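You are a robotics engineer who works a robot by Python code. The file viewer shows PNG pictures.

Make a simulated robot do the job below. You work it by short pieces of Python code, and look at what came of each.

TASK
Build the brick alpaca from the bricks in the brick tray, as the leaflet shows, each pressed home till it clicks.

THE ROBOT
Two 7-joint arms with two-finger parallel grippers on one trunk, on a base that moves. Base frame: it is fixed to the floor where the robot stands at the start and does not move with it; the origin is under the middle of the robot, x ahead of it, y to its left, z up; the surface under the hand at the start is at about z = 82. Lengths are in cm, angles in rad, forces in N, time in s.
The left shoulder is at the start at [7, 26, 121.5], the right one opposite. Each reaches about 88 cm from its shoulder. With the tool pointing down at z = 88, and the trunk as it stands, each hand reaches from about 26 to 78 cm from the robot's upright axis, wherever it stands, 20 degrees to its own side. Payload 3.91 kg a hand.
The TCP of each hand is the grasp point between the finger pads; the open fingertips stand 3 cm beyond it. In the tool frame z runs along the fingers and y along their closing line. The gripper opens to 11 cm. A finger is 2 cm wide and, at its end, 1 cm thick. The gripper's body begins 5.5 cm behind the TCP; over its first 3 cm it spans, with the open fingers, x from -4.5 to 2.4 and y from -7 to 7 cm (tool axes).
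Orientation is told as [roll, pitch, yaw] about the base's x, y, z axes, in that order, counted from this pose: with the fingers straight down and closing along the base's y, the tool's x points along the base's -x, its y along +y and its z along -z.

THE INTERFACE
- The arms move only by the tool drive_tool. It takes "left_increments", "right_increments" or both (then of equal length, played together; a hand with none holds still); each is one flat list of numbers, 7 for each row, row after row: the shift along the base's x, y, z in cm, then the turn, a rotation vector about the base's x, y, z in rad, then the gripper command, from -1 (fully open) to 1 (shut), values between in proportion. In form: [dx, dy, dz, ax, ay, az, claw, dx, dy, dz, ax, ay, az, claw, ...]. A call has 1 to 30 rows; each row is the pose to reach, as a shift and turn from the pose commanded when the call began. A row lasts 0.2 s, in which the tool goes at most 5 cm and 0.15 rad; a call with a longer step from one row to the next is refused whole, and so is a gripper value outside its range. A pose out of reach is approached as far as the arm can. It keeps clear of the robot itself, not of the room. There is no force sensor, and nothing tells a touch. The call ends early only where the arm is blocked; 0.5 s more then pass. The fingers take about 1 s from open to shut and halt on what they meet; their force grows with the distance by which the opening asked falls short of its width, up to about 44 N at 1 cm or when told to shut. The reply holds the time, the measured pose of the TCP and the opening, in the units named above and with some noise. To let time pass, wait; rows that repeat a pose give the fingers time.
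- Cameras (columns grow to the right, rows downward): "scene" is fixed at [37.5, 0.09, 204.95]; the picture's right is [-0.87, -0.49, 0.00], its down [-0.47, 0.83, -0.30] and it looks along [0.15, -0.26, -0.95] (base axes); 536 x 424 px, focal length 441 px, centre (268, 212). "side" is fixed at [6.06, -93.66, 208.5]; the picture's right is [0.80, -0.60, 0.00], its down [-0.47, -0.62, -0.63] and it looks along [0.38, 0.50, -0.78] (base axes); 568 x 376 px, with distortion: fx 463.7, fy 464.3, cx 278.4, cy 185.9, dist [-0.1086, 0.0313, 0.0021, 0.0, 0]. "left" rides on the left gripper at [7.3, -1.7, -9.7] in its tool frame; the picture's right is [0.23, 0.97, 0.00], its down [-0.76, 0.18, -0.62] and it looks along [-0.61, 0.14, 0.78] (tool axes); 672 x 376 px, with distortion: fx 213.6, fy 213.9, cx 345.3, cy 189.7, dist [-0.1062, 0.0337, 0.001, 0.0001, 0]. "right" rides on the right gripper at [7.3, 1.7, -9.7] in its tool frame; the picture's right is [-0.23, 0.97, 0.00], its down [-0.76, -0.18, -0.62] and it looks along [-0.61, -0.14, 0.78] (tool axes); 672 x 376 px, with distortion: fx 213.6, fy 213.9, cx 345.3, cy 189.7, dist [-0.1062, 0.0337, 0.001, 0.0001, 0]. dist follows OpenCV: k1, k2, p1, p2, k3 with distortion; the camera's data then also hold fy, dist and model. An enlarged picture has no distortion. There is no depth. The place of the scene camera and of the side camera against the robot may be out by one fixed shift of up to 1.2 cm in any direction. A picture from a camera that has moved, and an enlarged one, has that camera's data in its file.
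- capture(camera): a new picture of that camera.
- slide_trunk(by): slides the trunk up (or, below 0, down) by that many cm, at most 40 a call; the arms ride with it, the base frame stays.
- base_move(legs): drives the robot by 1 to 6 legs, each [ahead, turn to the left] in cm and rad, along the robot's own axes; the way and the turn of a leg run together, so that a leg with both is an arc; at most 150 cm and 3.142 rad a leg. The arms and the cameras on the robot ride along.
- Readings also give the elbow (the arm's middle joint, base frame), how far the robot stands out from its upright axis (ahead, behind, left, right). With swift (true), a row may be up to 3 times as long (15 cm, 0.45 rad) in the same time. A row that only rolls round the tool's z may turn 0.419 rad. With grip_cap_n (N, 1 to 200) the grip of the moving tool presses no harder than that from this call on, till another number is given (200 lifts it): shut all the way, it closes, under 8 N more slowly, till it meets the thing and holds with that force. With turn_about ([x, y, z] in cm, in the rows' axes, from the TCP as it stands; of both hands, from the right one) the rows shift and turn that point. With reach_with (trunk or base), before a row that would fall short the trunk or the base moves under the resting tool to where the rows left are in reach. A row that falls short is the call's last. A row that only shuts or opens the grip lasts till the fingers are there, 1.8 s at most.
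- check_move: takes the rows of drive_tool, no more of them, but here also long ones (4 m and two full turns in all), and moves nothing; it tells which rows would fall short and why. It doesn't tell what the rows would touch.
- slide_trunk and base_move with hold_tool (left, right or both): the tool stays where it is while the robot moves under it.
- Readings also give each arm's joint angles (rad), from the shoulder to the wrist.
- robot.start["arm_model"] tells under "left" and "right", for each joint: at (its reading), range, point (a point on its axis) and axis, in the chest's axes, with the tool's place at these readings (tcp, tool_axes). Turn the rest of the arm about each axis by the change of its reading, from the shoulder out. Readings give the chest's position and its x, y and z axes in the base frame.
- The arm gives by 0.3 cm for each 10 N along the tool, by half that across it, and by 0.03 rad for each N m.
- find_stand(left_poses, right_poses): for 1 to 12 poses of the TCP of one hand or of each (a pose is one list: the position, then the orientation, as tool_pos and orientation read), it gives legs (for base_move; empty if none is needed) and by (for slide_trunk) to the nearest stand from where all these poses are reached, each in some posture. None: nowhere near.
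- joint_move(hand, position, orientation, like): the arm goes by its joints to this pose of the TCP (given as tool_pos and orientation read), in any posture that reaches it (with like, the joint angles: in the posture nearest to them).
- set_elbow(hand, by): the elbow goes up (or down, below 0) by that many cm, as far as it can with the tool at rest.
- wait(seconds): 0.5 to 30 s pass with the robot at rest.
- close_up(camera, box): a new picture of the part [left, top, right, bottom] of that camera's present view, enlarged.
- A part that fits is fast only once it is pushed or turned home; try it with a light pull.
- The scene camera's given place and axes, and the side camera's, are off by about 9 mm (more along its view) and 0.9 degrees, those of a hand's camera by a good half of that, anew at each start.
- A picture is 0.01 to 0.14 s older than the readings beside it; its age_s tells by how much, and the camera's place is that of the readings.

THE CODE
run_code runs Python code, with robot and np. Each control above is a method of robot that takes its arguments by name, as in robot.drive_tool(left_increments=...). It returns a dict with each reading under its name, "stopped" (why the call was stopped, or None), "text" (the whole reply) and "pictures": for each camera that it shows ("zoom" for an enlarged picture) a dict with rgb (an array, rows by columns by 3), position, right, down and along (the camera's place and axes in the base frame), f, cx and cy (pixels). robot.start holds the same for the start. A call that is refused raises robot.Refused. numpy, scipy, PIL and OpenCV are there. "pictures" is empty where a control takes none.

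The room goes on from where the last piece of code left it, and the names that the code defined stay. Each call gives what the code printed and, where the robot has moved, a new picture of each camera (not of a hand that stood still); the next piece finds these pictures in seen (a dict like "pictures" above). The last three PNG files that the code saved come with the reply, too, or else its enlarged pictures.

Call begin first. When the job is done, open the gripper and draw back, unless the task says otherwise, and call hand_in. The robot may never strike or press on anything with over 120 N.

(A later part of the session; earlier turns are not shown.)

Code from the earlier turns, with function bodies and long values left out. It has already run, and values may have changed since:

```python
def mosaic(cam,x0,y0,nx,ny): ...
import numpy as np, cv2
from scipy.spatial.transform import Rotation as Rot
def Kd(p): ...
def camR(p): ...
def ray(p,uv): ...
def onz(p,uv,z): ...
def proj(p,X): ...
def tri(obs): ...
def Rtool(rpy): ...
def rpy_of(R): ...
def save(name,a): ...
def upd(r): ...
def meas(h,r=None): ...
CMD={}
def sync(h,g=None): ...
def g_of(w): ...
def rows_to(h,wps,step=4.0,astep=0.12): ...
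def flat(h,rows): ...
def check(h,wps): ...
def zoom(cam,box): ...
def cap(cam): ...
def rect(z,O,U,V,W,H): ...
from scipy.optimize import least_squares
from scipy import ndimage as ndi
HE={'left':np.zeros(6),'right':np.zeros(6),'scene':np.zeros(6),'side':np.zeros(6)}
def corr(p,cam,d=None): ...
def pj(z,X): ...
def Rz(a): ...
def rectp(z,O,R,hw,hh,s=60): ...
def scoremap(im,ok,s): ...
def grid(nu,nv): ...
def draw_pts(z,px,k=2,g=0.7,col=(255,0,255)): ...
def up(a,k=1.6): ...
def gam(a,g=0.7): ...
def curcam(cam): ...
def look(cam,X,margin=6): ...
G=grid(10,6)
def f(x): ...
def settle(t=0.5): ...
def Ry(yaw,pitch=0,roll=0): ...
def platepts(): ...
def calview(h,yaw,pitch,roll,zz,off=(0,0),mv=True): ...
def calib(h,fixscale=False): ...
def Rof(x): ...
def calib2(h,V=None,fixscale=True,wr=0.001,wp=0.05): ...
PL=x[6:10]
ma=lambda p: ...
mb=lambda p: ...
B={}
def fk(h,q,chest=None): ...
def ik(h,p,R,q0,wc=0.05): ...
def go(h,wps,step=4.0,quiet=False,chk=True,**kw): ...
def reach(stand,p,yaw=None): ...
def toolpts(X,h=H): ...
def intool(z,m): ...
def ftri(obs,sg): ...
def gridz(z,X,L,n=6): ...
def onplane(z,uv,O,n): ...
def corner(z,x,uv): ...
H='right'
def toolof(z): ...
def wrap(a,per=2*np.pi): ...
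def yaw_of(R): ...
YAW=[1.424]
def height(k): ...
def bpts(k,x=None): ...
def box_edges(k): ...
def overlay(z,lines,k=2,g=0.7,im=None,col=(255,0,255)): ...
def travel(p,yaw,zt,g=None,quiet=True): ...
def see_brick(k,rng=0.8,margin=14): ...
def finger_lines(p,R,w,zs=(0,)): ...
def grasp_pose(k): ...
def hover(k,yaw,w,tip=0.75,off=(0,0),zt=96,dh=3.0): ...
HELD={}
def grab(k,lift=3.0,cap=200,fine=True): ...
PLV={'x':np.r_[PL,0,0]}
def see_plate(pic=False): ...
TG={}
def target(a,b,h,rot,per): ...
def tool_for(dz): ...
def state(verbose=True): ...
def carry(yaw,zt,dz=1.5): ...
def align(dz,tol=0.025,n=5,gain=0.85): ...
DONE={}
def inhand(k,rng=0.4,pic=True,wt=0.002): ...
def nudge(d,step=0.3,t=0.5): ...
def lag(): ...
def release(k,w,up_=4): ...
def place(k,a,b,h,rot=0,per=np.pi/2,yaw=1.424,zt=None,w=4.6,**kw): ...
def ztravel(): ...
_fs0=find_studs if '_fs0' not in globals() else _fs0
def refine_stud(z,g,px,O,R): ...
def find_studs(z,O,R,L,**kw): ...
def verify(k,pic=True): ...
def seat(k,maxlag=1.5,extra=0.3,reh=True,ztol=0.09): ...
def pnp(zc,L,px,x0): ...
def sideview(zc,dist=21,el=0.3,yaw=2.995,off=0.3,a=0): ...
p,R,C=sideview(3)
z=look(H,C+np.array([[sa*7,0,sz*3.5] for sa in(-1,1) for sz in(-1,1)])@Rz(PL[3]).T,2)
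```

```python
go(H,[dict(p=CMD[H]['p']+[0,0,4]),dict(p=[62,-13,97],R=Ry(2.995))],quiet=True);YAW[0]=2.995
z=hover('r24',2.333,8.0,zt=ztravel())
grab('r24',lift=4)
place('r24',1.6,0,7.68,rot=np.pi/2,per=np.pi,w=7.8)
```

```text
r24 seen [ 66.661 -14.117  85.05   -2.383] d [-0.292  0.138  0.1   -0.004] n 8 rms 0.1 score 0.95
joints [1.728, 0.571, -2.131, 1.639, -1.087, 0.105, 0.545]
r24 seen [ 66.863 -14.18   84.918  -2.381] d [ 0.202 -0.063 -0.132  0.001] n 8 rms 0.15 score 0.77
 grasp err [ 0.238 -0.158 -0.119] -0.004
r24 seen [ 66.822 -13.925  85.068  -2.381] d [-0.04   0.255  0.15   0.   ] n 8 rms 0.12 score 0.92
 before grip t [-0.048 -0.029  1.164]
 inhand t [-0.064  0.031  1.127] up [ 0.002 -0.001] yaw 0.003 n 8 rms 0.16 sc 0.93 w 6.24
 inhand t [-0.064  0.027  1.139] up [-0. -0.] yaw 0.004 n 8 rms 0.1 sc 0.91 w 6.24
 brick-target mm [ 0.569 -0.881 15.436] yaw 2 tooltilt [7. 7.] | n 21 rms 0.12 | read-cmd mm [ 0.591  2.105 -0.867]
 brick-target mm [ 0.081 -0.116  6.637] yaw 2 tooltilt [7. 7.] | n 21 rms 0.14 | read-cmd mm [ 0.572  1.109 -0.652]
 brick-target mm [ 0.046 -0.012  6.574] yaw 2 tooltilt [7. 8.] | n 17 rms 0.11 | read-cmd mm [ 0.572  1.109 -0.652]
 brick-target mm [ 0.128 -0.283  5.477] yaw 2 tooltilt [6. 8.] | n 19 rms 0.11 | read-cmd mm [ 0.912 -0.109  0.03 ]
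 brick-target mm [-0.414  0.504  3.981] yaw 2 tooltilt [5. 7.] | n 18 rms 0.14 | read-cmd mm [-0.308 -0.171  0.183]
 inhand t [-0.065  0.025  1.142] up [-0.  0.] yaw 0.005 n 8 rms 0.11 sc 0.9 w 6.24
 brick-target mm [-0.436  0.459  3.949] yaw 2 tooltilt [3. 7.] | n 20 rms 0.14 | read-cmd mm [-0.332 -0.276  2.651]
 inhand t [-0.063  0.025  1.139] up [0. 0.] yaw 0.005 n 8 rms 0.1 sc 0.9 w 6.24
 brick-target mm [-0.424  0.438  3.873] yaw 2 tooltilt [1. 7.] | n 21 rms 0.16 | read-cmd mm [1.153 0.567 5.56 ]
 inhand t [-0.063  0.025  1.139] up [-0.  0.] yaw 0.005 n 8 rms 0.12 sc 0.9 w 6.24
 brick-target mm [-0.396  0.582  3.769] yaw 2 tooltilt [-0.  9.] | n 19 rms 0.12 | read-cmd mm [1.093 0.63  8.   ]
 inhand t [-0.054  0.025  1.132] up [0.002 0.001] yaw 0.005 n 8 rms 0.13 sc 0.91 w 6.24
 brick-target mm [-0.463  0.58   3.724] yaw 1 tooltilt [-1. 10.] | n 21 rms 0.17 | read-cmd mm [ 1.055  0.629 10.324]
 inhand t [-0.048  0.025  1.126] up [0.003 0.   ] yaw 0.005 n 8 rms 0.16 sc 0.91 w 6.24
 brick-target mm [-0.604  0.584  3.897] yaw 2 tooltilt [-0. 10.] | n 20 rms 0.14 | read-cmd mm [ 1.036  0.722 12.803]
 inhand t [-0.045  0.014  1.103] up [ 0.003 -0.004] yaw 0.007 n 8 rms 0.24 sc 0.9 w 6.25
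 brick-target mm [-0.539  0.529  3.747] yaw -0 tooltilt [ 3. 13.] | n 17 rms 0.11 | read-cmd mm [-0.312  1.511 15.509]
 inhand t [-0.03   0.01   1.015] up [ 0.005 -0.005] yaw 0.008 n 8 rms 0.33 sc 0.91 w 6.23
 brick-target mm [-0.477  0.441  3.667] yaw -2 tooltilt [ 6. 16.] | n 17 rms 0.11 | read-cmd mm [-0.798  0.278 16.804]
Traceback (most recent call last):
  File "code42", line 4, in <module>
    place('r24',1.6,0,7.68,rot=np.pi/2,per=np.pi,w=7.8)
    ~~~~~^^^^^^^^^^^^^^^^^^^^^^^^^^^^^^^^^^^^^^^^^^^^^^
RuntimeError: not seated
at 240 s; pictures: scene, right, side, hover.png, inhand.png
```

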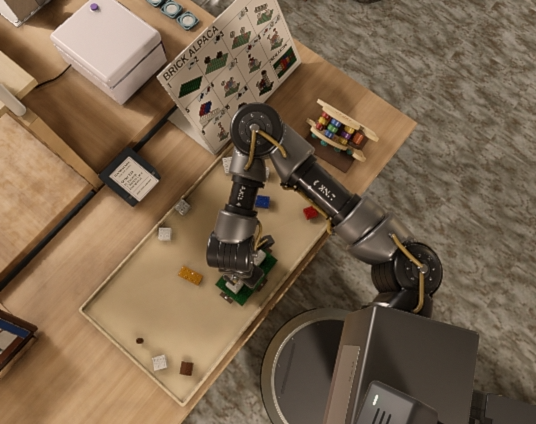

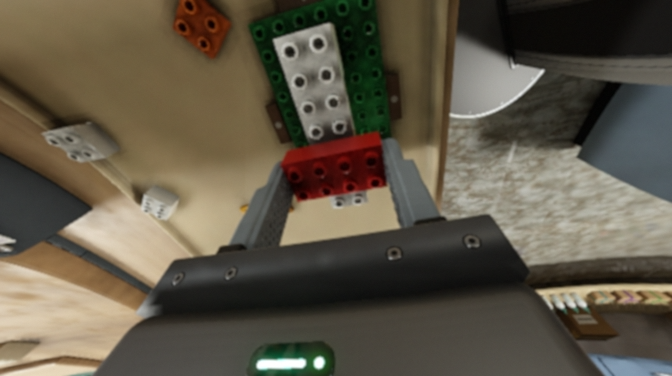

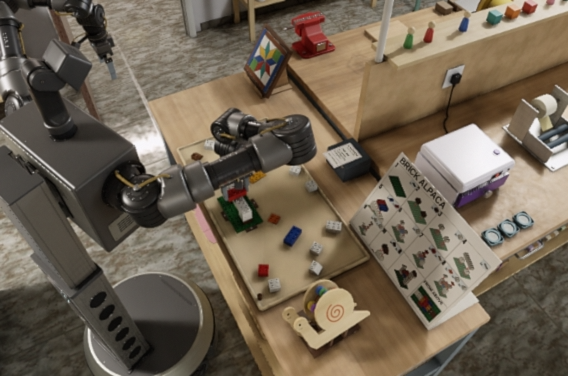

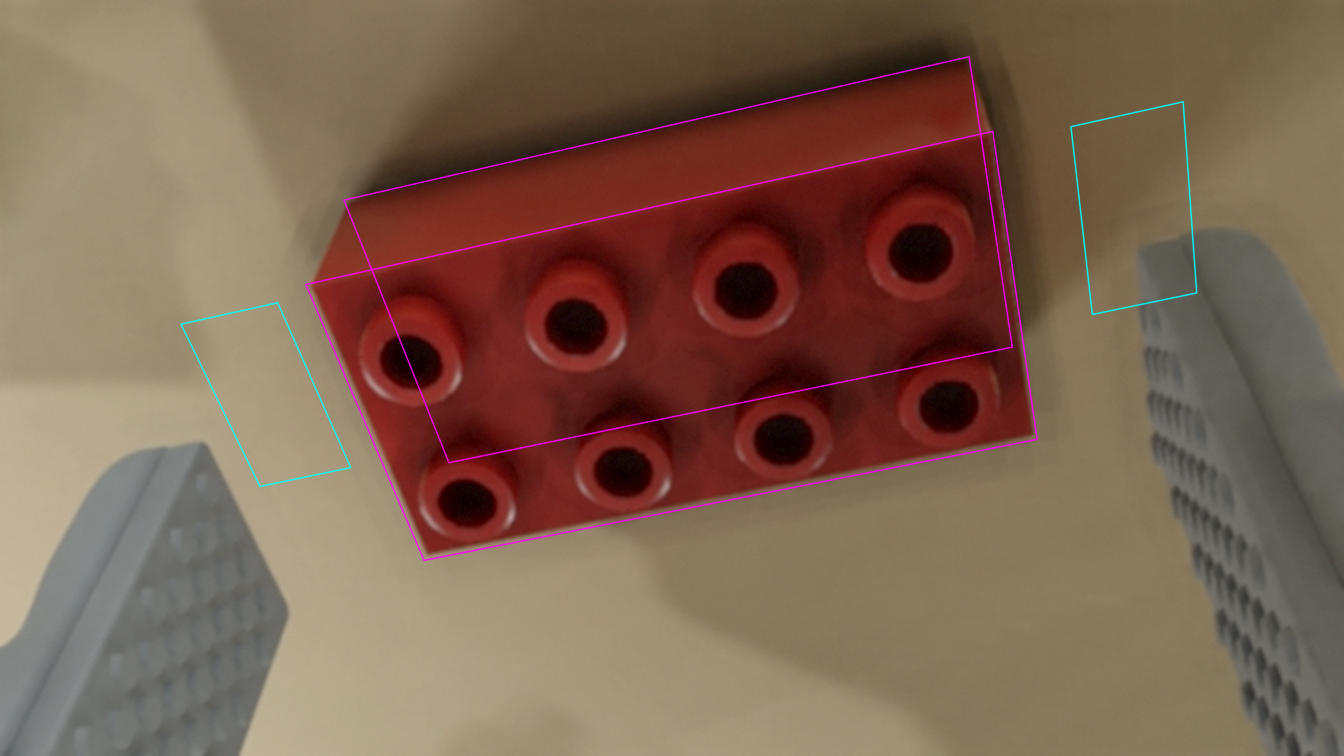

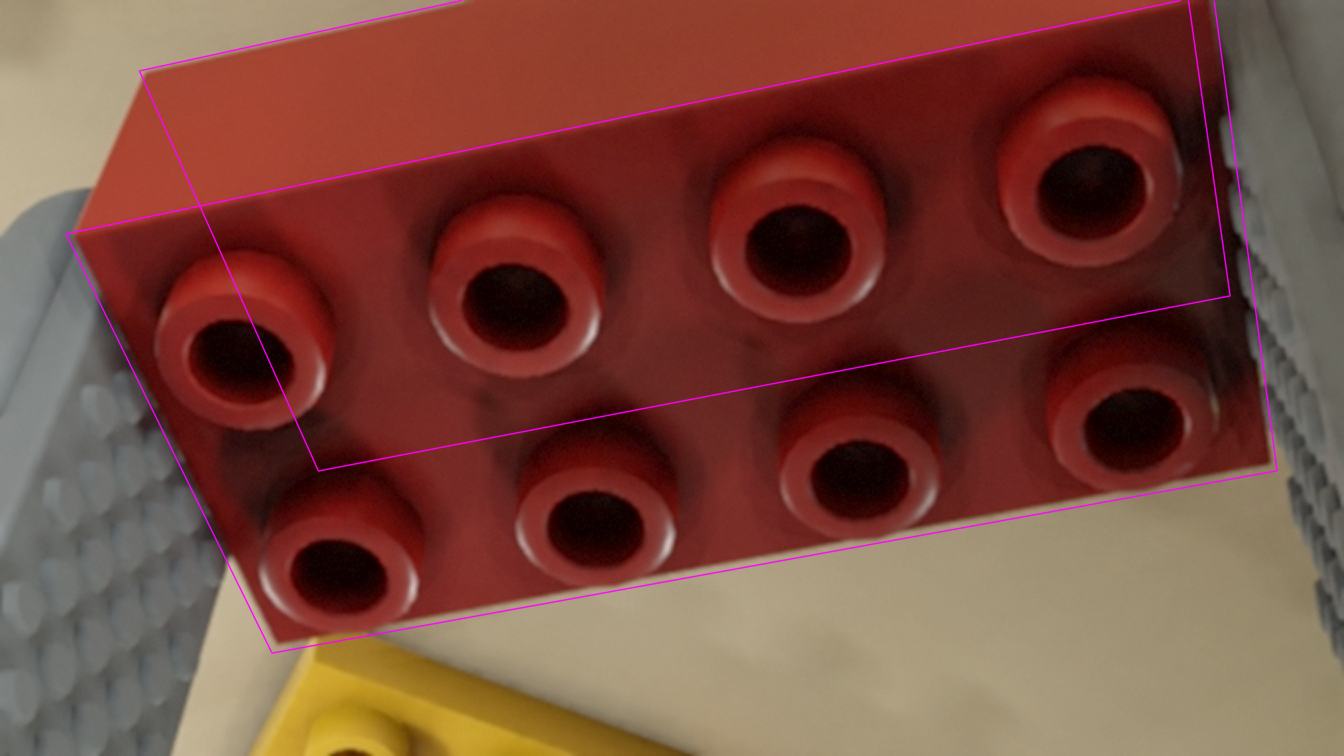

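```python
src=r'''
def st():
    e,ey,tz,Rm=state();fw=-(Rm.T@meas(H)[1])[:,0]
    e=e-0.022*np.r_[fw[:2],0]-TG.get('bias',np.zeros(3))
    return e,ey
def enter(k,n=16,zin=0.355,tol=0.03):
    for i in range(n):
        e,ey=st();lat=np.linalg.norm(e[:2])
        if e[2]<zin: return e
        if abs(ey)>0.006 and e[2]>0.42:
            c=CMD[H];D=Rz(-0.7*ey);piv=c['R']@HELD['t']
            go(H,dict(p=c['p']+piv-D@piv,R=D@c['R']),quiet=True);settle(0.5);YAW[0]-=0.7*ey;continue
        if e[2]>0.56: d=[-0.6*e[0],-0.6*e[1],-(e[2]-0.47)]
        elif e[2]>0.42: d=[-0.5*e[0],-0.5*e[1],-0.12 if lat<tol else -0.03]
        elif lag()>0.35: d=[0,0,lag()+0.08]
        elif lat<tol: d=[-0.5*e[0],-0.5*e[1],-0.1]
        else: d=[-0.9*e[0],-0.9*e[1],-0.02]
        nudge(d)
    raise RuntimeError('not entered')
def seat(k,maxlag=1.3,extra=0.3,reh=True,ztol=0.09,zin=0.355):
    enter(k,zin=zin)
    for i in range(10):
        nudge([0,0,-0.25])
        if reh: inhand(k,pic=False)
        e=st()[0]
        if e[2]<ztol: break
        if lag()>maxlag or (e[2]>zin+0.01 and lag()>0.5): 
            nudge([0,0,lag()-0.1]);raise RuntimeError('not seated')
    nudge([0,0,-extra]);e=st()[0]
    return e
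def place(k,a,b,h,rot=0,per=np.pi/2,yaw=1.424,zt=None,w=4.6,**kw):
    target(a,b,h,rot,per)
    carry(yaw,zt or ztravel());inhand(k,pic=False)
    align(0.7,tol=0.08,n=2,gain=0.7)
    seat(k,**kw);release(k,w)
'''
open('h12.py','w').write(src); exec(src)
nudge([0,0,0.5]);inhand('r24',wt=0.05);st()
```

```text
inhand t [-0.03   0.011  1.009] up [ 0.015 -0.009] yaw 0.005 n 8 rms 0.08 sc 0.91 w 6.23
 brick-target mm [0.395 0.217 7.777] yaw 2 tooltilt [5. 8.] | n 17 rms 0.12 | read-cmd mm [0.345 0.508 1.204]
at 242 s; pictures: scene, right, side, inhand.png
```

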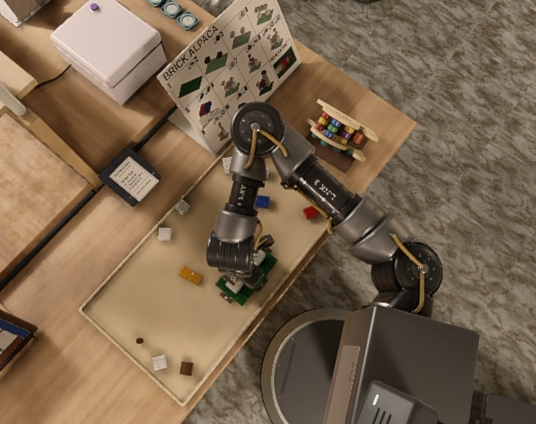

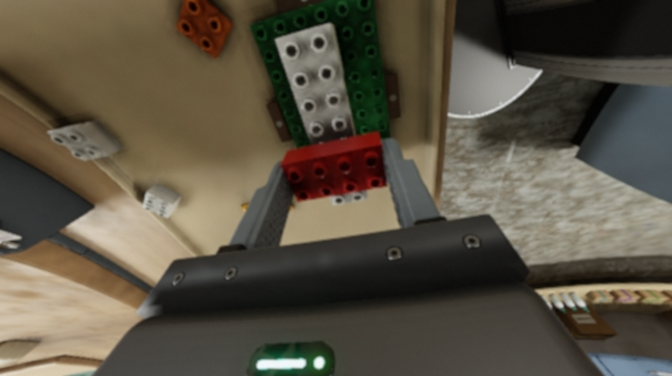

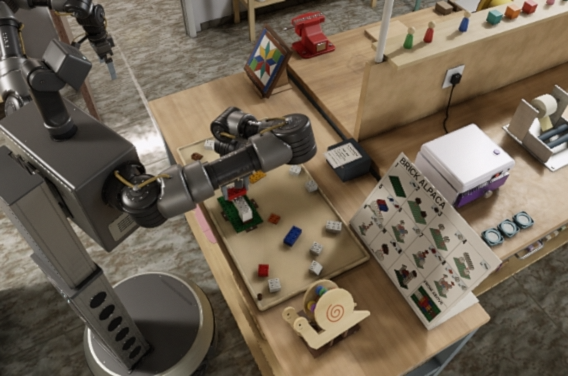

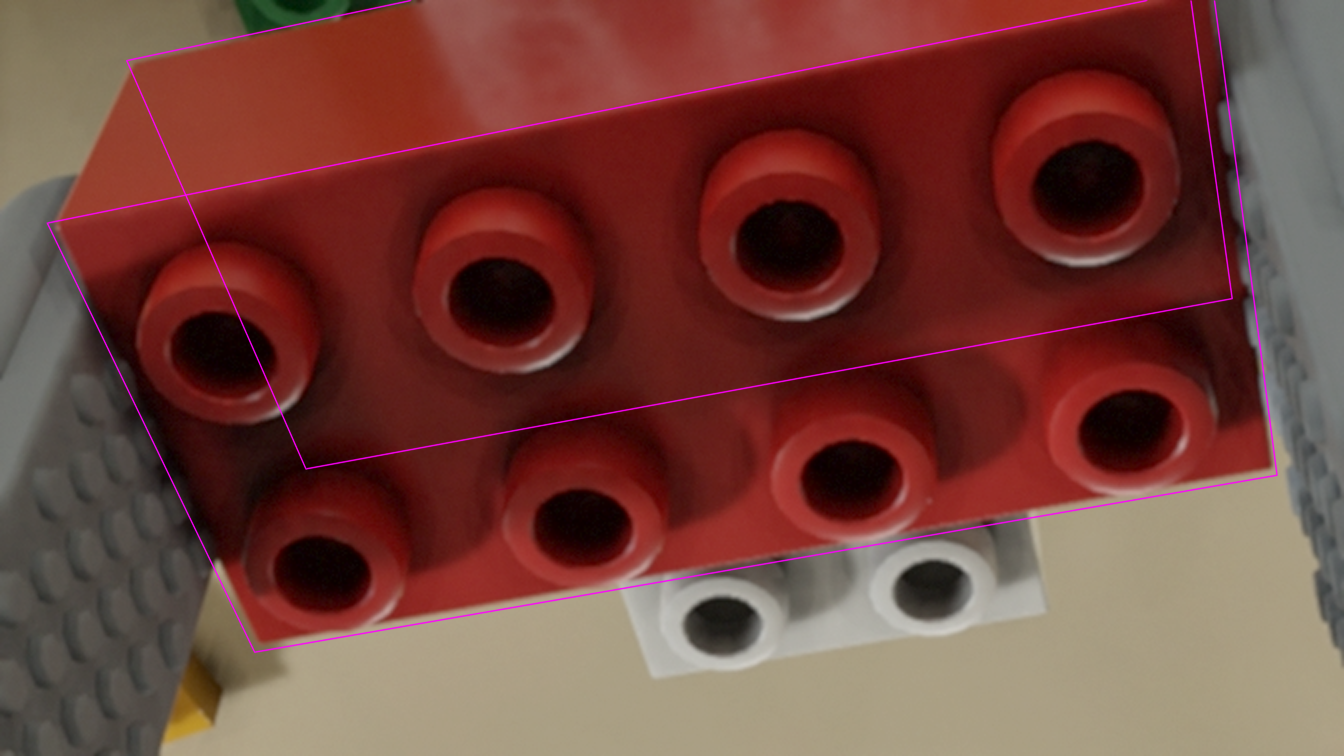

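```python
def level(use_brick=True):
    z,x=see_plate();tp,tR=toolof(z);Rm=Rof(x)
    u=tR@HELD['R'][:,2] if use_brick else -tR[:,2]
    rv=np.cross(u,Rm[:,2]);print(' level by mrad',rv*1000)
    D=Rot.from_rotvec(rv).as_matrix();c=CMD[H];piv=c['R']@HELD['t']
    go(H,dict(p=c['p']+piv-D@piv,R=D@c['R']),quiet=True);settle(0.5)
level()
inhand('r24',wt=0.05,pic=False)
seat('r24',reh=False)
inhand('r24',wt=0.05,pic=False);st()
release('r24',7.8)
```

```text
level by mrad [-9.555 -0.693  0.016]
 inhand t [-0.029  0.011  1.007] up [ 0.014 -0.009] yaw 0.005 n 8 rms 0.07 sc 0.9 w 6.23
 brick-target mm [0.483 0.173 7.723] yaw 2 tooltilt [6. 7.] | n 20 rms 0.15 | read-cmd mm [0.646 0.124 1.109]
 brick-target mm [-0.519  0.034  4.481] yaw 2 tooltilt [7. 7.] | n 20 rms 0.14 | read-cmd mm [-0.123  1.198  0.272]
 brick-target mm [ 0.204 -0.974  4.27 ] yaw 2 tooltilt [5. 7.] | n 19 rms 0.13 | read-cmd mm [0.998 1.709 0.778]
 brick-target mm [ 0.614 -0.249  3.234] yaw -2 tooltilt [13.  1.] | n 17 rms 0.11 | read-cmd mm [ 1.33   0.757 -0.548]
 brick-target mm [ 0.542 -0.139  3.044] yaw -1 tooltilt [12.  3.] | n 19 rms 0.12 | read-cmd mm [1.347 0.818 1.559]
 brick-target mm [ 0.689 -0.05   2.277] yaw -2 tooltilt [14.  7.] | n 18 rms 0.12 | read-cmd mm [0.262 1.601 3.85 ]
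 brick-target mm [ 0.662 -0.045 -0.221] yaw -2 tooltilt [14.  7.] | n 16 rms 0.09 | read-cmd mm [0.975 1.311 4.821]
 brick-target mm [ 0.716  0.05  -0.231] yaw -2 tooltilt [14. 12.] | n 21 rms 0.17 | read-cmd mm [1.063 1.598 6.228]
 inhand t [-0.03   0.011  1.008] up [ 0.014 -0.01 ] yaw 0.005 n 8 rms 0.08 sc 0.9 w 6.23
 brick-target mm [ 0.596  0.235 -0.267] yaw -2 tooltilt [13. 14.] | n 18 rms 0.10 | read-cmd mm [1.063 1.598 6.228]
VERIFY r24 free mm [0.333 0.224 0.248] yaw 1 n 8 rms 0.14
   height only mm [0.7] rms 0.93
at 254 s; pictures: scene, right, side, verify.png
```

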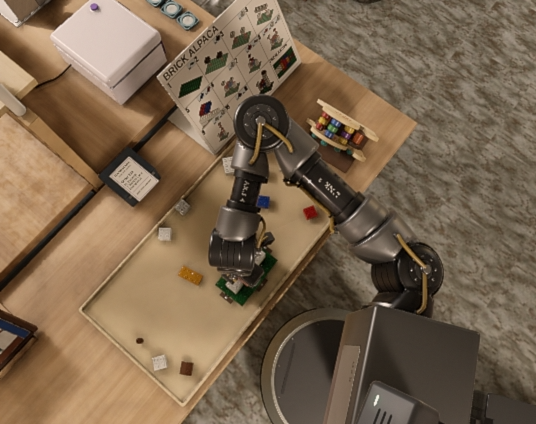

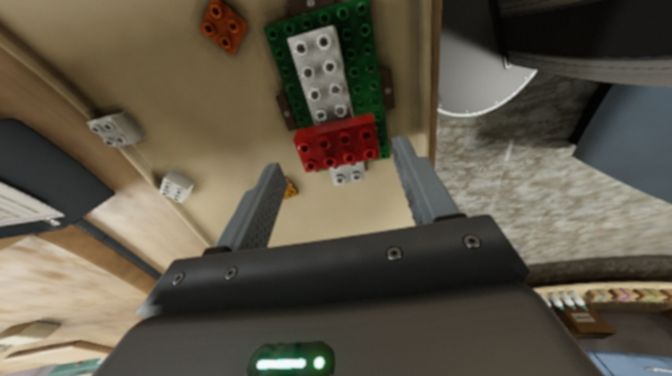

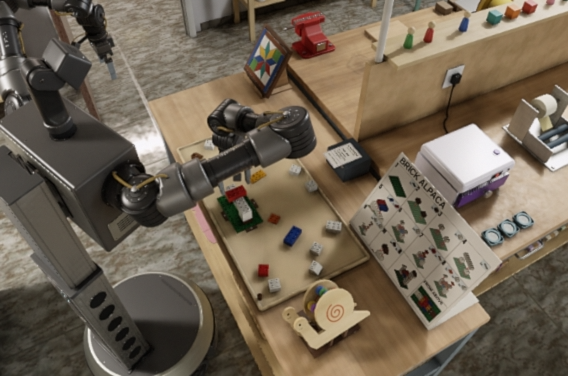

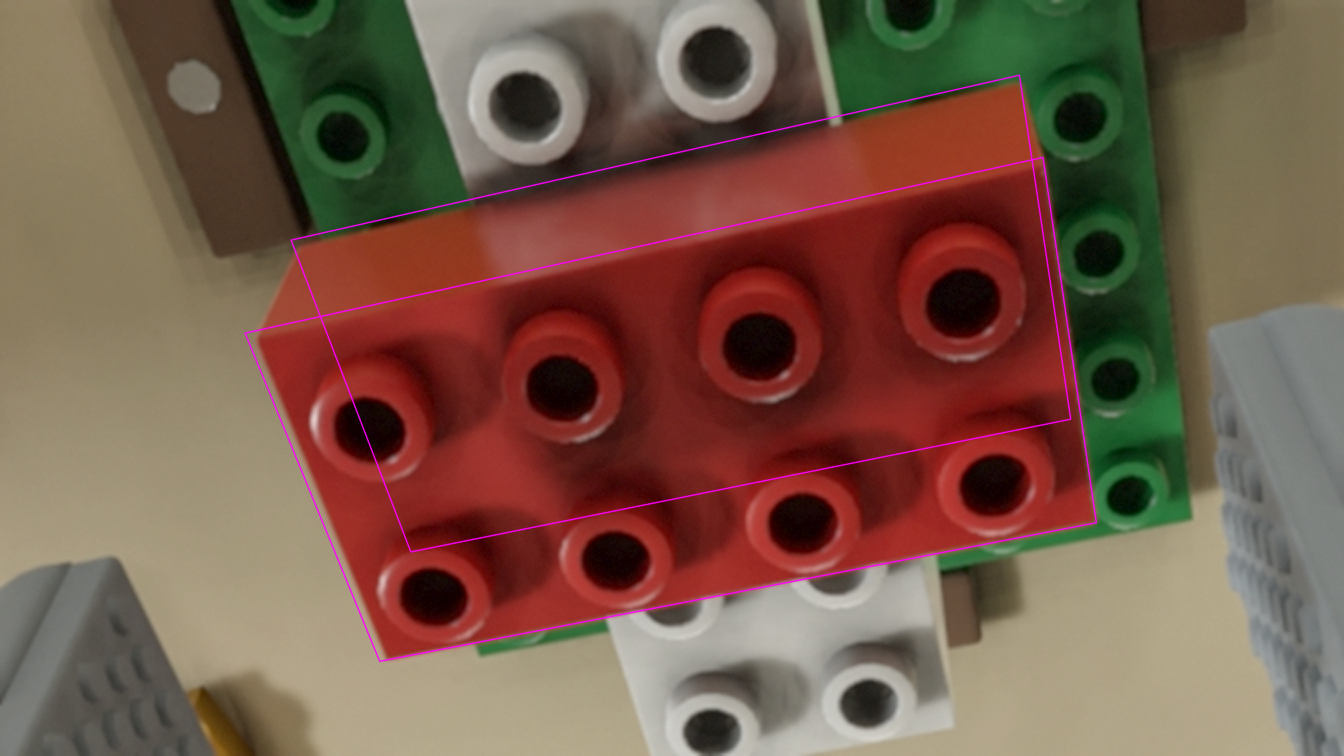

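```python
zp,x=see_plate();Rm=Rof(x);X=x[:3]+G@Rm.T
def plate_obs(z,x0,refine):
    X=x0[:3]+G@Rof(x0).T
    idx,px,ss=_fs0(z,x0[:3],Rof(x0),G,rng=0.55,arng=0.012,srng=0.012,thr=0.85)
    keep=[];a=np.linspace(0,2*np.pi,16,endpoint=False);ring=np.c_[np.cos(a),np.sin(a),0*a]*0.40
    for i,p in zip(idx,px):
        q=np.round(pj(z,X[i]+ring)-pj(z,X[i])+p).astype(int)
        c=z['rgb'][np.clip(q[:,1],0,z['rgb'].shape[0]-1),np.clip(q[:,0],0,z['rgb'].shape[1]-1)].astype(float)
        keep.append(((c[:,1]>1.15*c[:,0])&(c[:,1]>1.05*c[:,2])).mean()>0.8)
    idx,px=idx[keep],px[keep]
    if refine:
        g=ndi.spline_filter(np.log(z['rgb'][...,1].astype(float)+refine))
        px=np.array([refine_stud(z,g,p,x0[:3],Rof(x0))[0] for p in px])
    return idx,px
def offs(x,k,z):
    p,rot=DONE[k];Rm=Rof(x);L=B[k]['L'];O=x[:3]+Rm@p;R=Rm@Rz(rot)
    idx,px,ss=find_studs(z,O,R,L,rng=0.4,arng=0.04,thr=0.6)
    o=least_squares(lambda d:(pj(z,O+Rm@d[:3]+L[idx]@(R@Rz(d[3])).T)-px).ravel(),np.zeros(4),loss='soft_l1',f_scale=0.3)
    return o.x[:3]*10
zr=look(H,x[:3]+(DONE['r24'][0]+B['r24']['L']@Rz(np.pi/2).T)@Rm.T,8)
for ref in [0,12,1000]:
    idx,px=plate_obs(zp,x,ref)
    for it in range(3):
        x2,e=pnp(zp,G[idx],px,x);r=np.linalg.norm(pj(zp,x2[:3]+G[idx]@Rof(x2).T)-px,axis=1);k=r<max(0.35,2.5*np.median(r));idx,px=idx[k],px[k]
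    print(ref,len(idx),round(e,3),x2,'r24 same pic',offs(x2,'r24',zp),'zoomed',offs(x2,'r24',zr),'w28',offs(x2,'w28',zp))
print(zp['f'],zr['f'])
save('plate.png',draw_pts(zp,px))
```

```text
0 24 0.158 [ 50.289 -12.903  83.678   1.427   0.001  -0.001] r24 same pic [ 0.304 -0.076  0.14 ] zoomed [0.386 0.027 0.044] w28 [ 0.235 -0.119 -0.014]
12 24 0.164 [ 50.288 -12.905  83.685   1.427   0.001   0.001] r24 same pic [0.244 0.087 0.13 ] zoomed [0.32  0.192 0.043] w28 [ 0.208  0.    -0.083]
1000 23 0.147 [ 50.29  -12.907  83.697   1.427   0.001   0.002] r24 same pic [0.213 0.201 0.059] zoomed [ 0.291  0.309 -0.028] w28 [ 0.208  0.091 -0.203]
414.2 1396.6
at 254 s; pictures: plate.png
```

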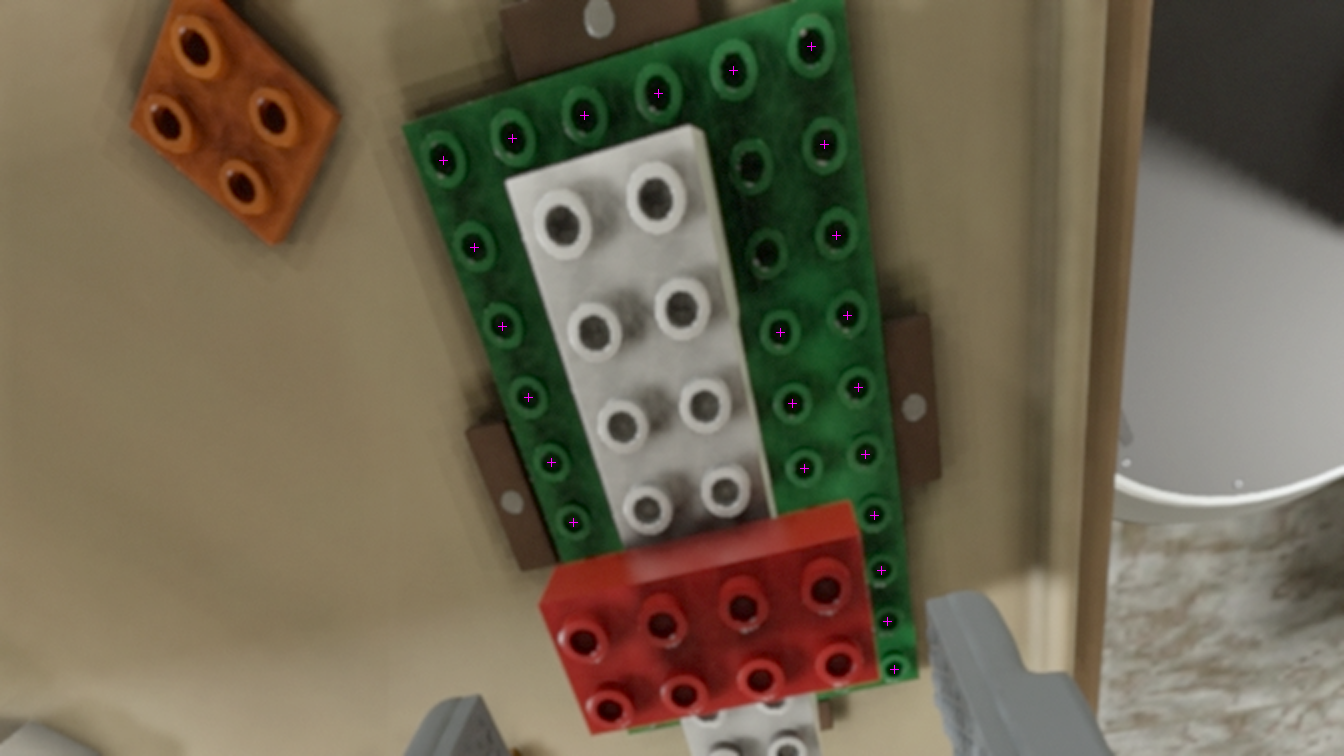

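```python
src=r'''
def corr(p,cam,d=None):
    d=HE[cam] if d is None else d
    q=dict(p);R=camR(p)
    q['position']=np.array(p['position'])+d[:3]@R
    R2=Rot.from_rotvec(d[3:]).as_matrix().T@R
    q['right'],q['down'],q['along']=R2
    q['raw']=p;q['cam']=cam;q['cx']=p['cx']-0.5;q['cy']=p['cy']-0.5
    return q
def exposed():
    out=[];P={k:p+B[k]['L']@Rz(r).T for k,(p,r) in DONE.items()}
    for k,(p,r) in DONE.items():
        cov=[]
        for j,Q in P.items():
            if Q[0,2]>p[2]+0.1:
                cov+=list(Q[:,:2])
                if j in('wS','bS'): cov+=list((Q+Rz(DONE[j][1])@[1.6,0,0])[:,:2])
        m=np.array([not any(np.linalg.norm(q[:2]-c)<0.5 for c in cov) for q in P[k]])
        if m.any(): out.append((k,m))
    return out
def pnp(zc,L,px,x0):
    def g(x): return np.r_[(pj(zc,x[:3]+L@Rof(x).T)-px).ravel(),x[4:6]/0.004*0.25]
    o=least_squares(g,list(x0[:4])+[0,0]);return o.x,o.fun[:-2].std()
def plate_obs(z,x0,refine):
    X=x0[:3]+G@Rof(x0).T
    idx,px,ss=_fs0(z,x0[:3],Rof(x0),G,rng=0.55,arng=0.012,srng=0.012,thr=0.85)
    keep=[];a=np.linspace(0,2*np.pi,16,endpoint=False);ring=np.c_[np.cos(a),np.sin(a),0*a]*0.40
    for i,p in zip(idx,px):
        q=np.round(pj(z,X[i]+ring)-pj(z,X[i])+p).astype(int)
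        c=z['rgb'][np.clip(q[:,1],0,z['rgb'].shape[0]-1),np.clip(q[:,0],0,z['rgb'].shape[1]-1)].astype(float)
        keep.append(((c[:,1]>1.15*c[:,0])&(c[:,1]>1.05*c[:,2])).mean()>0.8)
    idx,px=idx[keep],px[keep]
    if refine:
        g=ndi.spline_filter(np.log(z['rgb'][...,1].astype(float)+refine))
        px=np.array([refine_stud(z,g,p,x0[:3],Rof(x0))[0] for p in px])
    return idx,px
def robust(z,L,px,x0):
    for it in range(3):
        x,e=pnp(z,L,px,x0);r=np.linalg.norm(pj(z,x[:3]+L@Rof(x).T)-px,axis=1)
        k=r<max(0.45,2.5*np.median(r));L,px=L[k],px[k]
    x,e=pnp(z,L,px,x0)
    return x,e,L,px
def see_plate(pic=False,skip=None):
    x0=PLV['x'];ex=[(k,m) for k,m in exposed() if k!=skip]
    A=np.vstack([G]+[(DONE[k][0]+B[k]['L']@Rz(DONE[k][1]).T)[m] for k,m in ex]);X=x0[:3]+A@Rof(x0).T
    uv=proj(curcam(H),X);vis=(uv[:,1]>6)&(uv[:,1]<235)&(uv[:,0]>6)&(uv[:,0]<666)
    z=look(H,X[vis],8)
    idx,px=plate_obs(z,x0,0)
    assert len(idx)>=7,len(idx)
    x,e,L,px=robust(z,G[idx],px,x0);n0=len(L)
    for k,m in ex:
        p,r=DONE[k];Lk=B[k]['L'][m];O=x[:3]+Rof(x)@p;R=Rof(x)@Rz(r)
        i2,p2,ss=find_studs(z,O,R,Lk,rng=0.03,arng=0,thr=0.8,loc=0.12)
        for i,q in zip(i2,p2):
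            if np.linalg.norm(onplane(z,q,O,R[:,2])-(O+R@Lk[i]))<0.1:
                L=np.vstack([L,p+Rz(r)@Lk[i]]);px=np.vstack([px,q])
    x,e,L,px=robust(z,L,px,x)
    assert len(L)>=8 and e<0.4,(len(L),e)
    PLV.update(x=x,n=f"{(L[:,2]==0).sum()}+{(L[:,2]>0).sum()}",e=e,z=z)
    if pic: save('plate.png',draw_pts(z,px))
    return z,x
def st():
    e,ey,tz,Rm=state();fw=-(Rm.T@meas(H)[1])[:,0]
    e=e-0.01*np.r_[fw[:2],0]-TG.get('bias',np.zeros(3))
    return e,ey
def level(use_brick=True):
    z,x=see_plate();tp,tR=toolof(z);Rm=Rof(x)
    u=tR@HELD['R'][:,2] if use_brick else -tR[:,2]
    rv=np.cross(u,Rm[:,2]);print(' level by mrad',rv*1000)
    D=Rot.from_rotvec(rv).as_matrix();c=CMD[H];piv=c['R']@HELD['t']
    go(H,dict(p=c['p']+piv-D@piv,R=D@c['R']),quiet=True);settle(0.5)
def beside(k,a,b,h,away,rot=0,per=np.pi/2,yaw=1.424,zt=None,dz=2.9):
    """come down next to a neighbour: offset by 'away' until below its top"""
    away=np.array(away,float)
    target(a+away[0],b+away[1],h,rot,per)
    carry(yaw,zt or ztravel(),dz=dz);inhand(k,pic=False)
    align(dz-0.3,tol=0.06,n=2,gain=0.7)
    nudge([0,0,-(dz-0.3-0.8)],step=0.5)
    target(a,b,h,rot,per)
'''
open('h13.py','w').write(src); exec(src)
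verify('r24',pic=False);verify('w28',pic=False);print(PLV['n'],PLV['e'])
z=hover('blue',1.938,8.0,zt=ztravel())
grab('blue',lift=4)
beside('blue',-1.6,0,7.68,[-0.2,0],rot=np.pi/2,per=np.pi)
st();see_plate(True);
```

```text
VERIFY r24 free mm [-0.058  0.081  0.071] yaw 1 n 8 rms 0.15
   height only mm [-0.074] rms 0.27
VERIFY w28 free mm [-0.027 -0.009 -0.022] yaw 0 n 10 rms 0.09
   height only mm [-0.081] rms 0.09
22+18 0.14448474147695403
blue seen [ 57.649 -32.167  84.97   -2.773] d [-0.111  0.056  0.02   0.001] n 8 rms 0.17 score 0.91
joints [1.799, 1.119, -2.168, 2.018, -1.173, -0.072, 0.74]
blue seen [ 57.601 -32.092  84.886  -2.773] d [-0.048  0.076 -0.084 -0.   ] n 8 rms 0.29 score 0.91
 grasp err [ 0.057 -0.028  0.013] 0.0
blue seen [ 57.595 -32.095  84.894  -2.774] d [-0.006 -0.004  0.009 -0.001] n 8 rms 0.31 score 0.9
 before grip t [ 0.049 -0.034  1.169]
 inhand t [0.026 0.029 1.182] up [ 0.001 -0.003] yaw -0.001 n 8 rms 0.25 sc 0.86 w 6.25
 inhand t [0.022 0.029 1.189] up [ 0.001 -0.001] yaw 0.002 n 8 rms 0.09 sc 0.92 w 6.23
 brick-target mm [ 2.191 -0.291 28.873] yaw -6 tooltilt [-1.  2.] | n 17+12 rms 0.15 | read-cmd mm [ 1.438  1.146 -0.972]
 brick-target mm [ 0.303 -0.44  26.019] yaw 3 tooltilt [-2.  2.] | n 18+10 rms 0.16 | read-cmd mm [0.96  1.378 0.062]
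 brick-target mm [-1.626 -0.465  7.539] yaw 3 tooltilt [-2.  2.] | n 16+14 rms 0.17 | read-cmd mm [-0.765  1.713 -0.136]
at 269 s; pictures: scene, right, side, hover.png, inhand.png, plate.png
```

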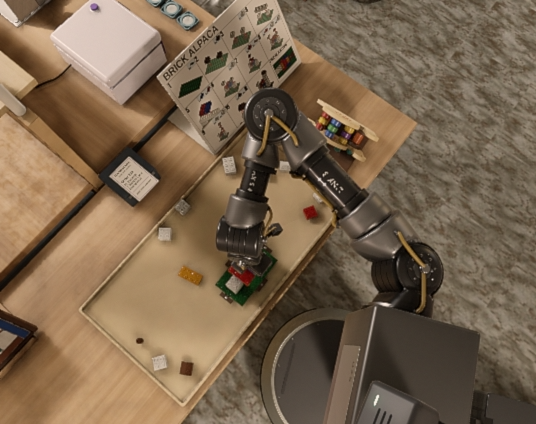

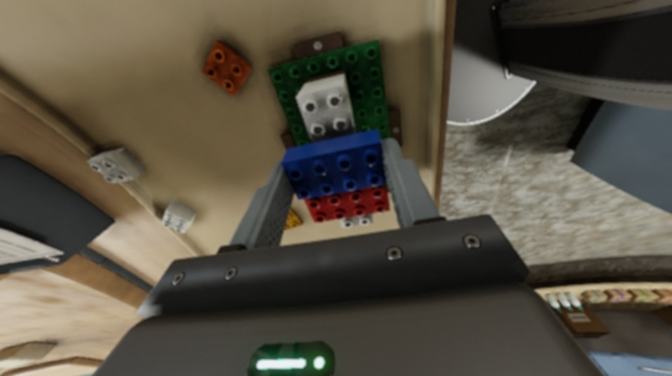

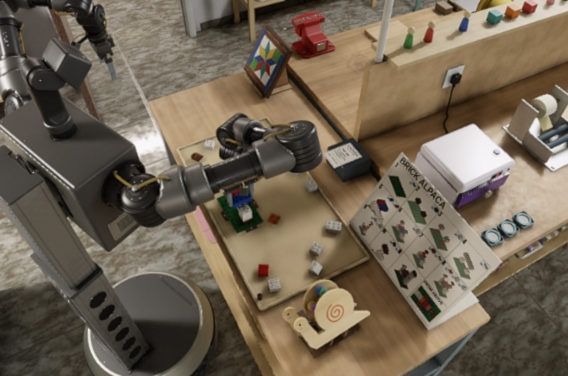

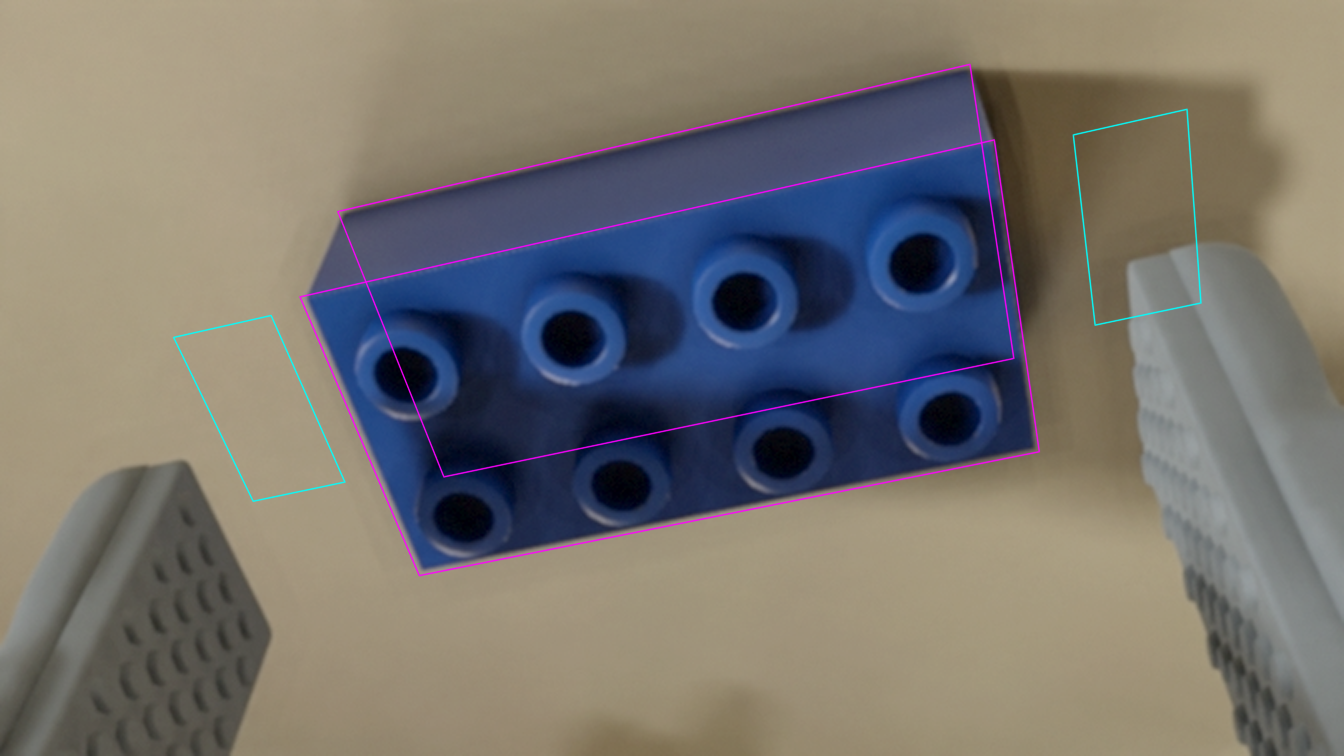

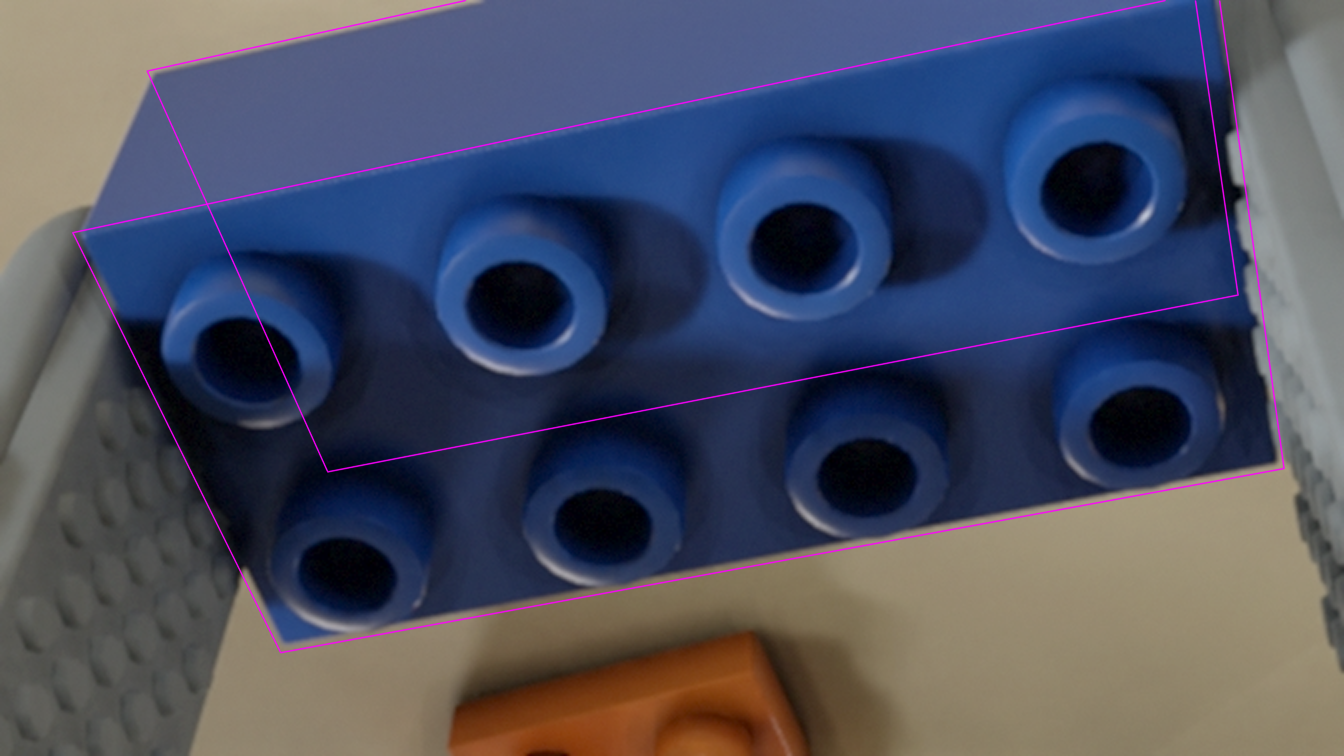

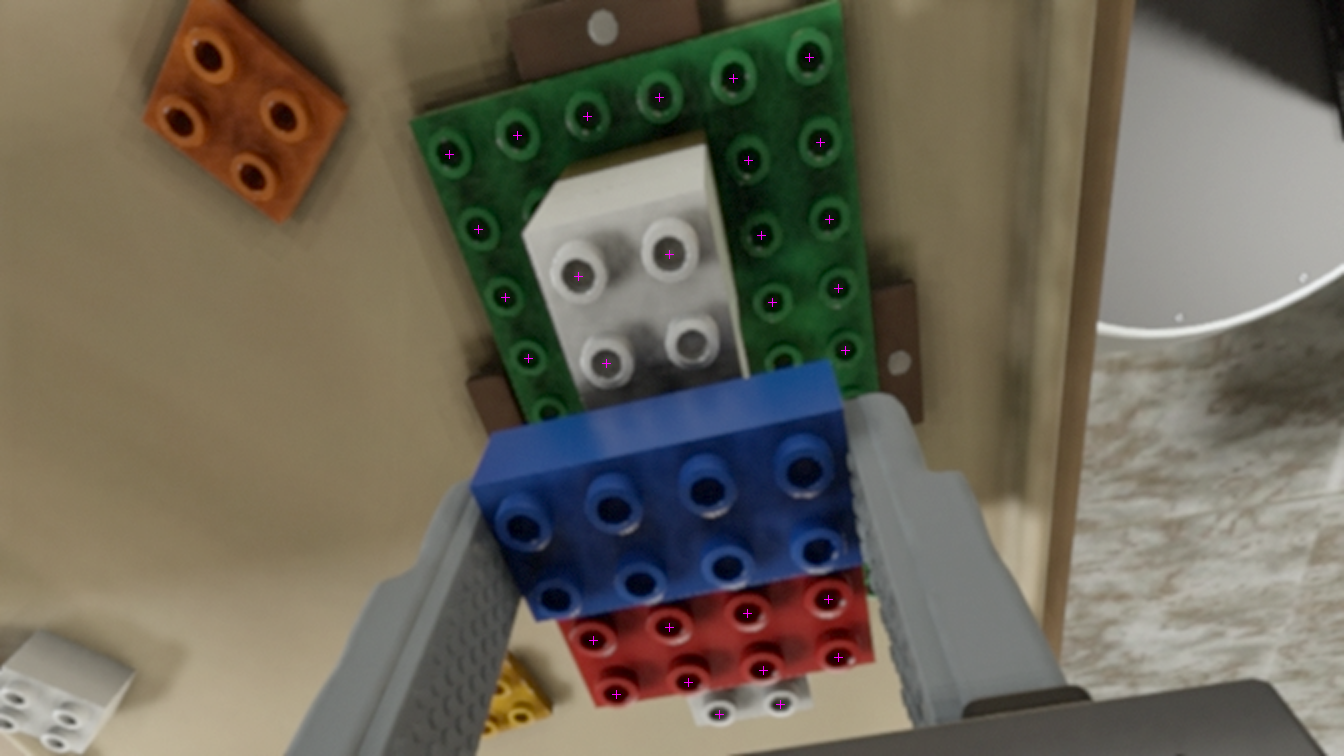

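```python
exec(open('h11.py').read().split('def seat')[0].replace('see_plate()','see_plate(skip=k)').replace('VOFF={}',''))
align(0.65,tol=0.06,n=2,gain=0.7)
seat('blue');release('blue',7.8)
```

```text
brick-target mm [-1.666 -0.479  7.559] yaw 3 tooltilt [-2.  2.] | n 16+14 rms 0.17 | read-cmd mm [-0.765  1.713 -0.136]
 brick-target mm [-0.807  0.096  6.46 ] yaw -5 tooltilt [-1.  2.] | n 16+14 rms 0.14 | read-cmd mm [ 1.117  0.391 -0.39 ]
 brick-target mm [-0.637 -0.014  6.313] yaw 3 tooltilt [-2.  2.] | n 16+14 rms 0.17 | read-cmd mm [ 0.177  1.166 -0.578]
 brick-target mm [-0.603 -0.06   6.241] yaw 3 tooltilt [-2.  2.] | n 15+14 rms 0.15 | read-cmd mm [ 0.177  1.166 -0.578]
 brick-target mm [0.286 0.479 5.109] yaw 3 tooltilt [-2.  2.] | n 16+14 rms 0.18 | read-cmd mm [0.201 1.87  0.667]
 brick-target mm [0.304 0.444 5.12 ] yaw 3 tooltilt [-1.  2.] | n 16+14 rms 0.17 | read-cmd mm [-0.025  1.996  0.966]
 brick-target mm [0.273 0.449 5.179] yaw 3 tooltilt [-1.  2.] | n 14+14 rms 0.15 | read-cmd mm [-0.234  2.13   1.266]
 brick-target mm [-0.386 -0.291  3.943] yaw 3 tooltilt [-1.  2.] | n 15+14 rms 0.16 | read-cmd mm [0.68  0.538 0.737]
 brick-target mm [0.443 0.16  3.764] yaw 3 tooltilt [-1.  2.] | n 16+14 rms 0.17 | read-cmd mm [-0.579  0.763 -0.099]
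 brick-target mm [0.386 0.207 3.808] yaw 3 tooltilt [-1.  2.] | n 15+14 rms 0.16 | read-cmd mm [-0.665  0.974  0.093]
 brick-target mm [-0.341 -0.51   3.634] yaw 3 tooltilt [-1.  2.] | n 16+14 rms 0.14 | read-cmd mm [ 0.353  1.163 -0.612]
 brick-target mm [ 0.5   -0.013  3.493] yaw 3 tooltilt [-2.  2.] | n 16+14 rms 0.17 | read-cmd mm [ 1.752  0.102 -0.412]
 inhand t [0.022 0.029 1.193] up [ 0.    -0.001] yaw 0.002 n 8 rms 0.08 sc 0.92 w 6.23
 brick-target mm [ 0.194 -0.041  2.757] yaw 0 tooltilt [-1.  3.] | n 15+14 rms 0.17 | read-cmd mm [1.275 1.737 1.373]
 inhand t [0.019 0.028 1.199] up [ 0.    -0.001] yaw 0.003 n 8 rms 0.12 sc 0.91 w 6.23
 brick-target mm [0.222 0.008 2.273] yaw -0 tooltilt [-2.  6.] | n 15+14 rms 0.16 | read-cmd mm [-0.434  1.785  3.861]
 inhand t [0.021 0.028 1.197] up [ 0.001 -0.001] yaw 0.003 n 8 rms 0.11 sc 0.91 w 6.23
 brick-target mm [ 0.208  0.008 -0.303] yaw -0 tooltilt [-2.  7.] | n 16+14 rms 0.14 | read-cmd mm [0.278 2.179 4.632]
 brick-target mm [ 0.211  0.008 -0.595] yaw 0 tooltilt [-2.  6.] | n 16+14 rms 0.17 | read-cmd mm [0.333 2.138 7.388]
VERIFY blue free mm [-0.003  0.111 -0.27 ] yaw 3 n 8 rms 0.12
   height only mm [-0.335] rms 0.4
at 286 s; pictures: scene, right, side, verify.png
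```

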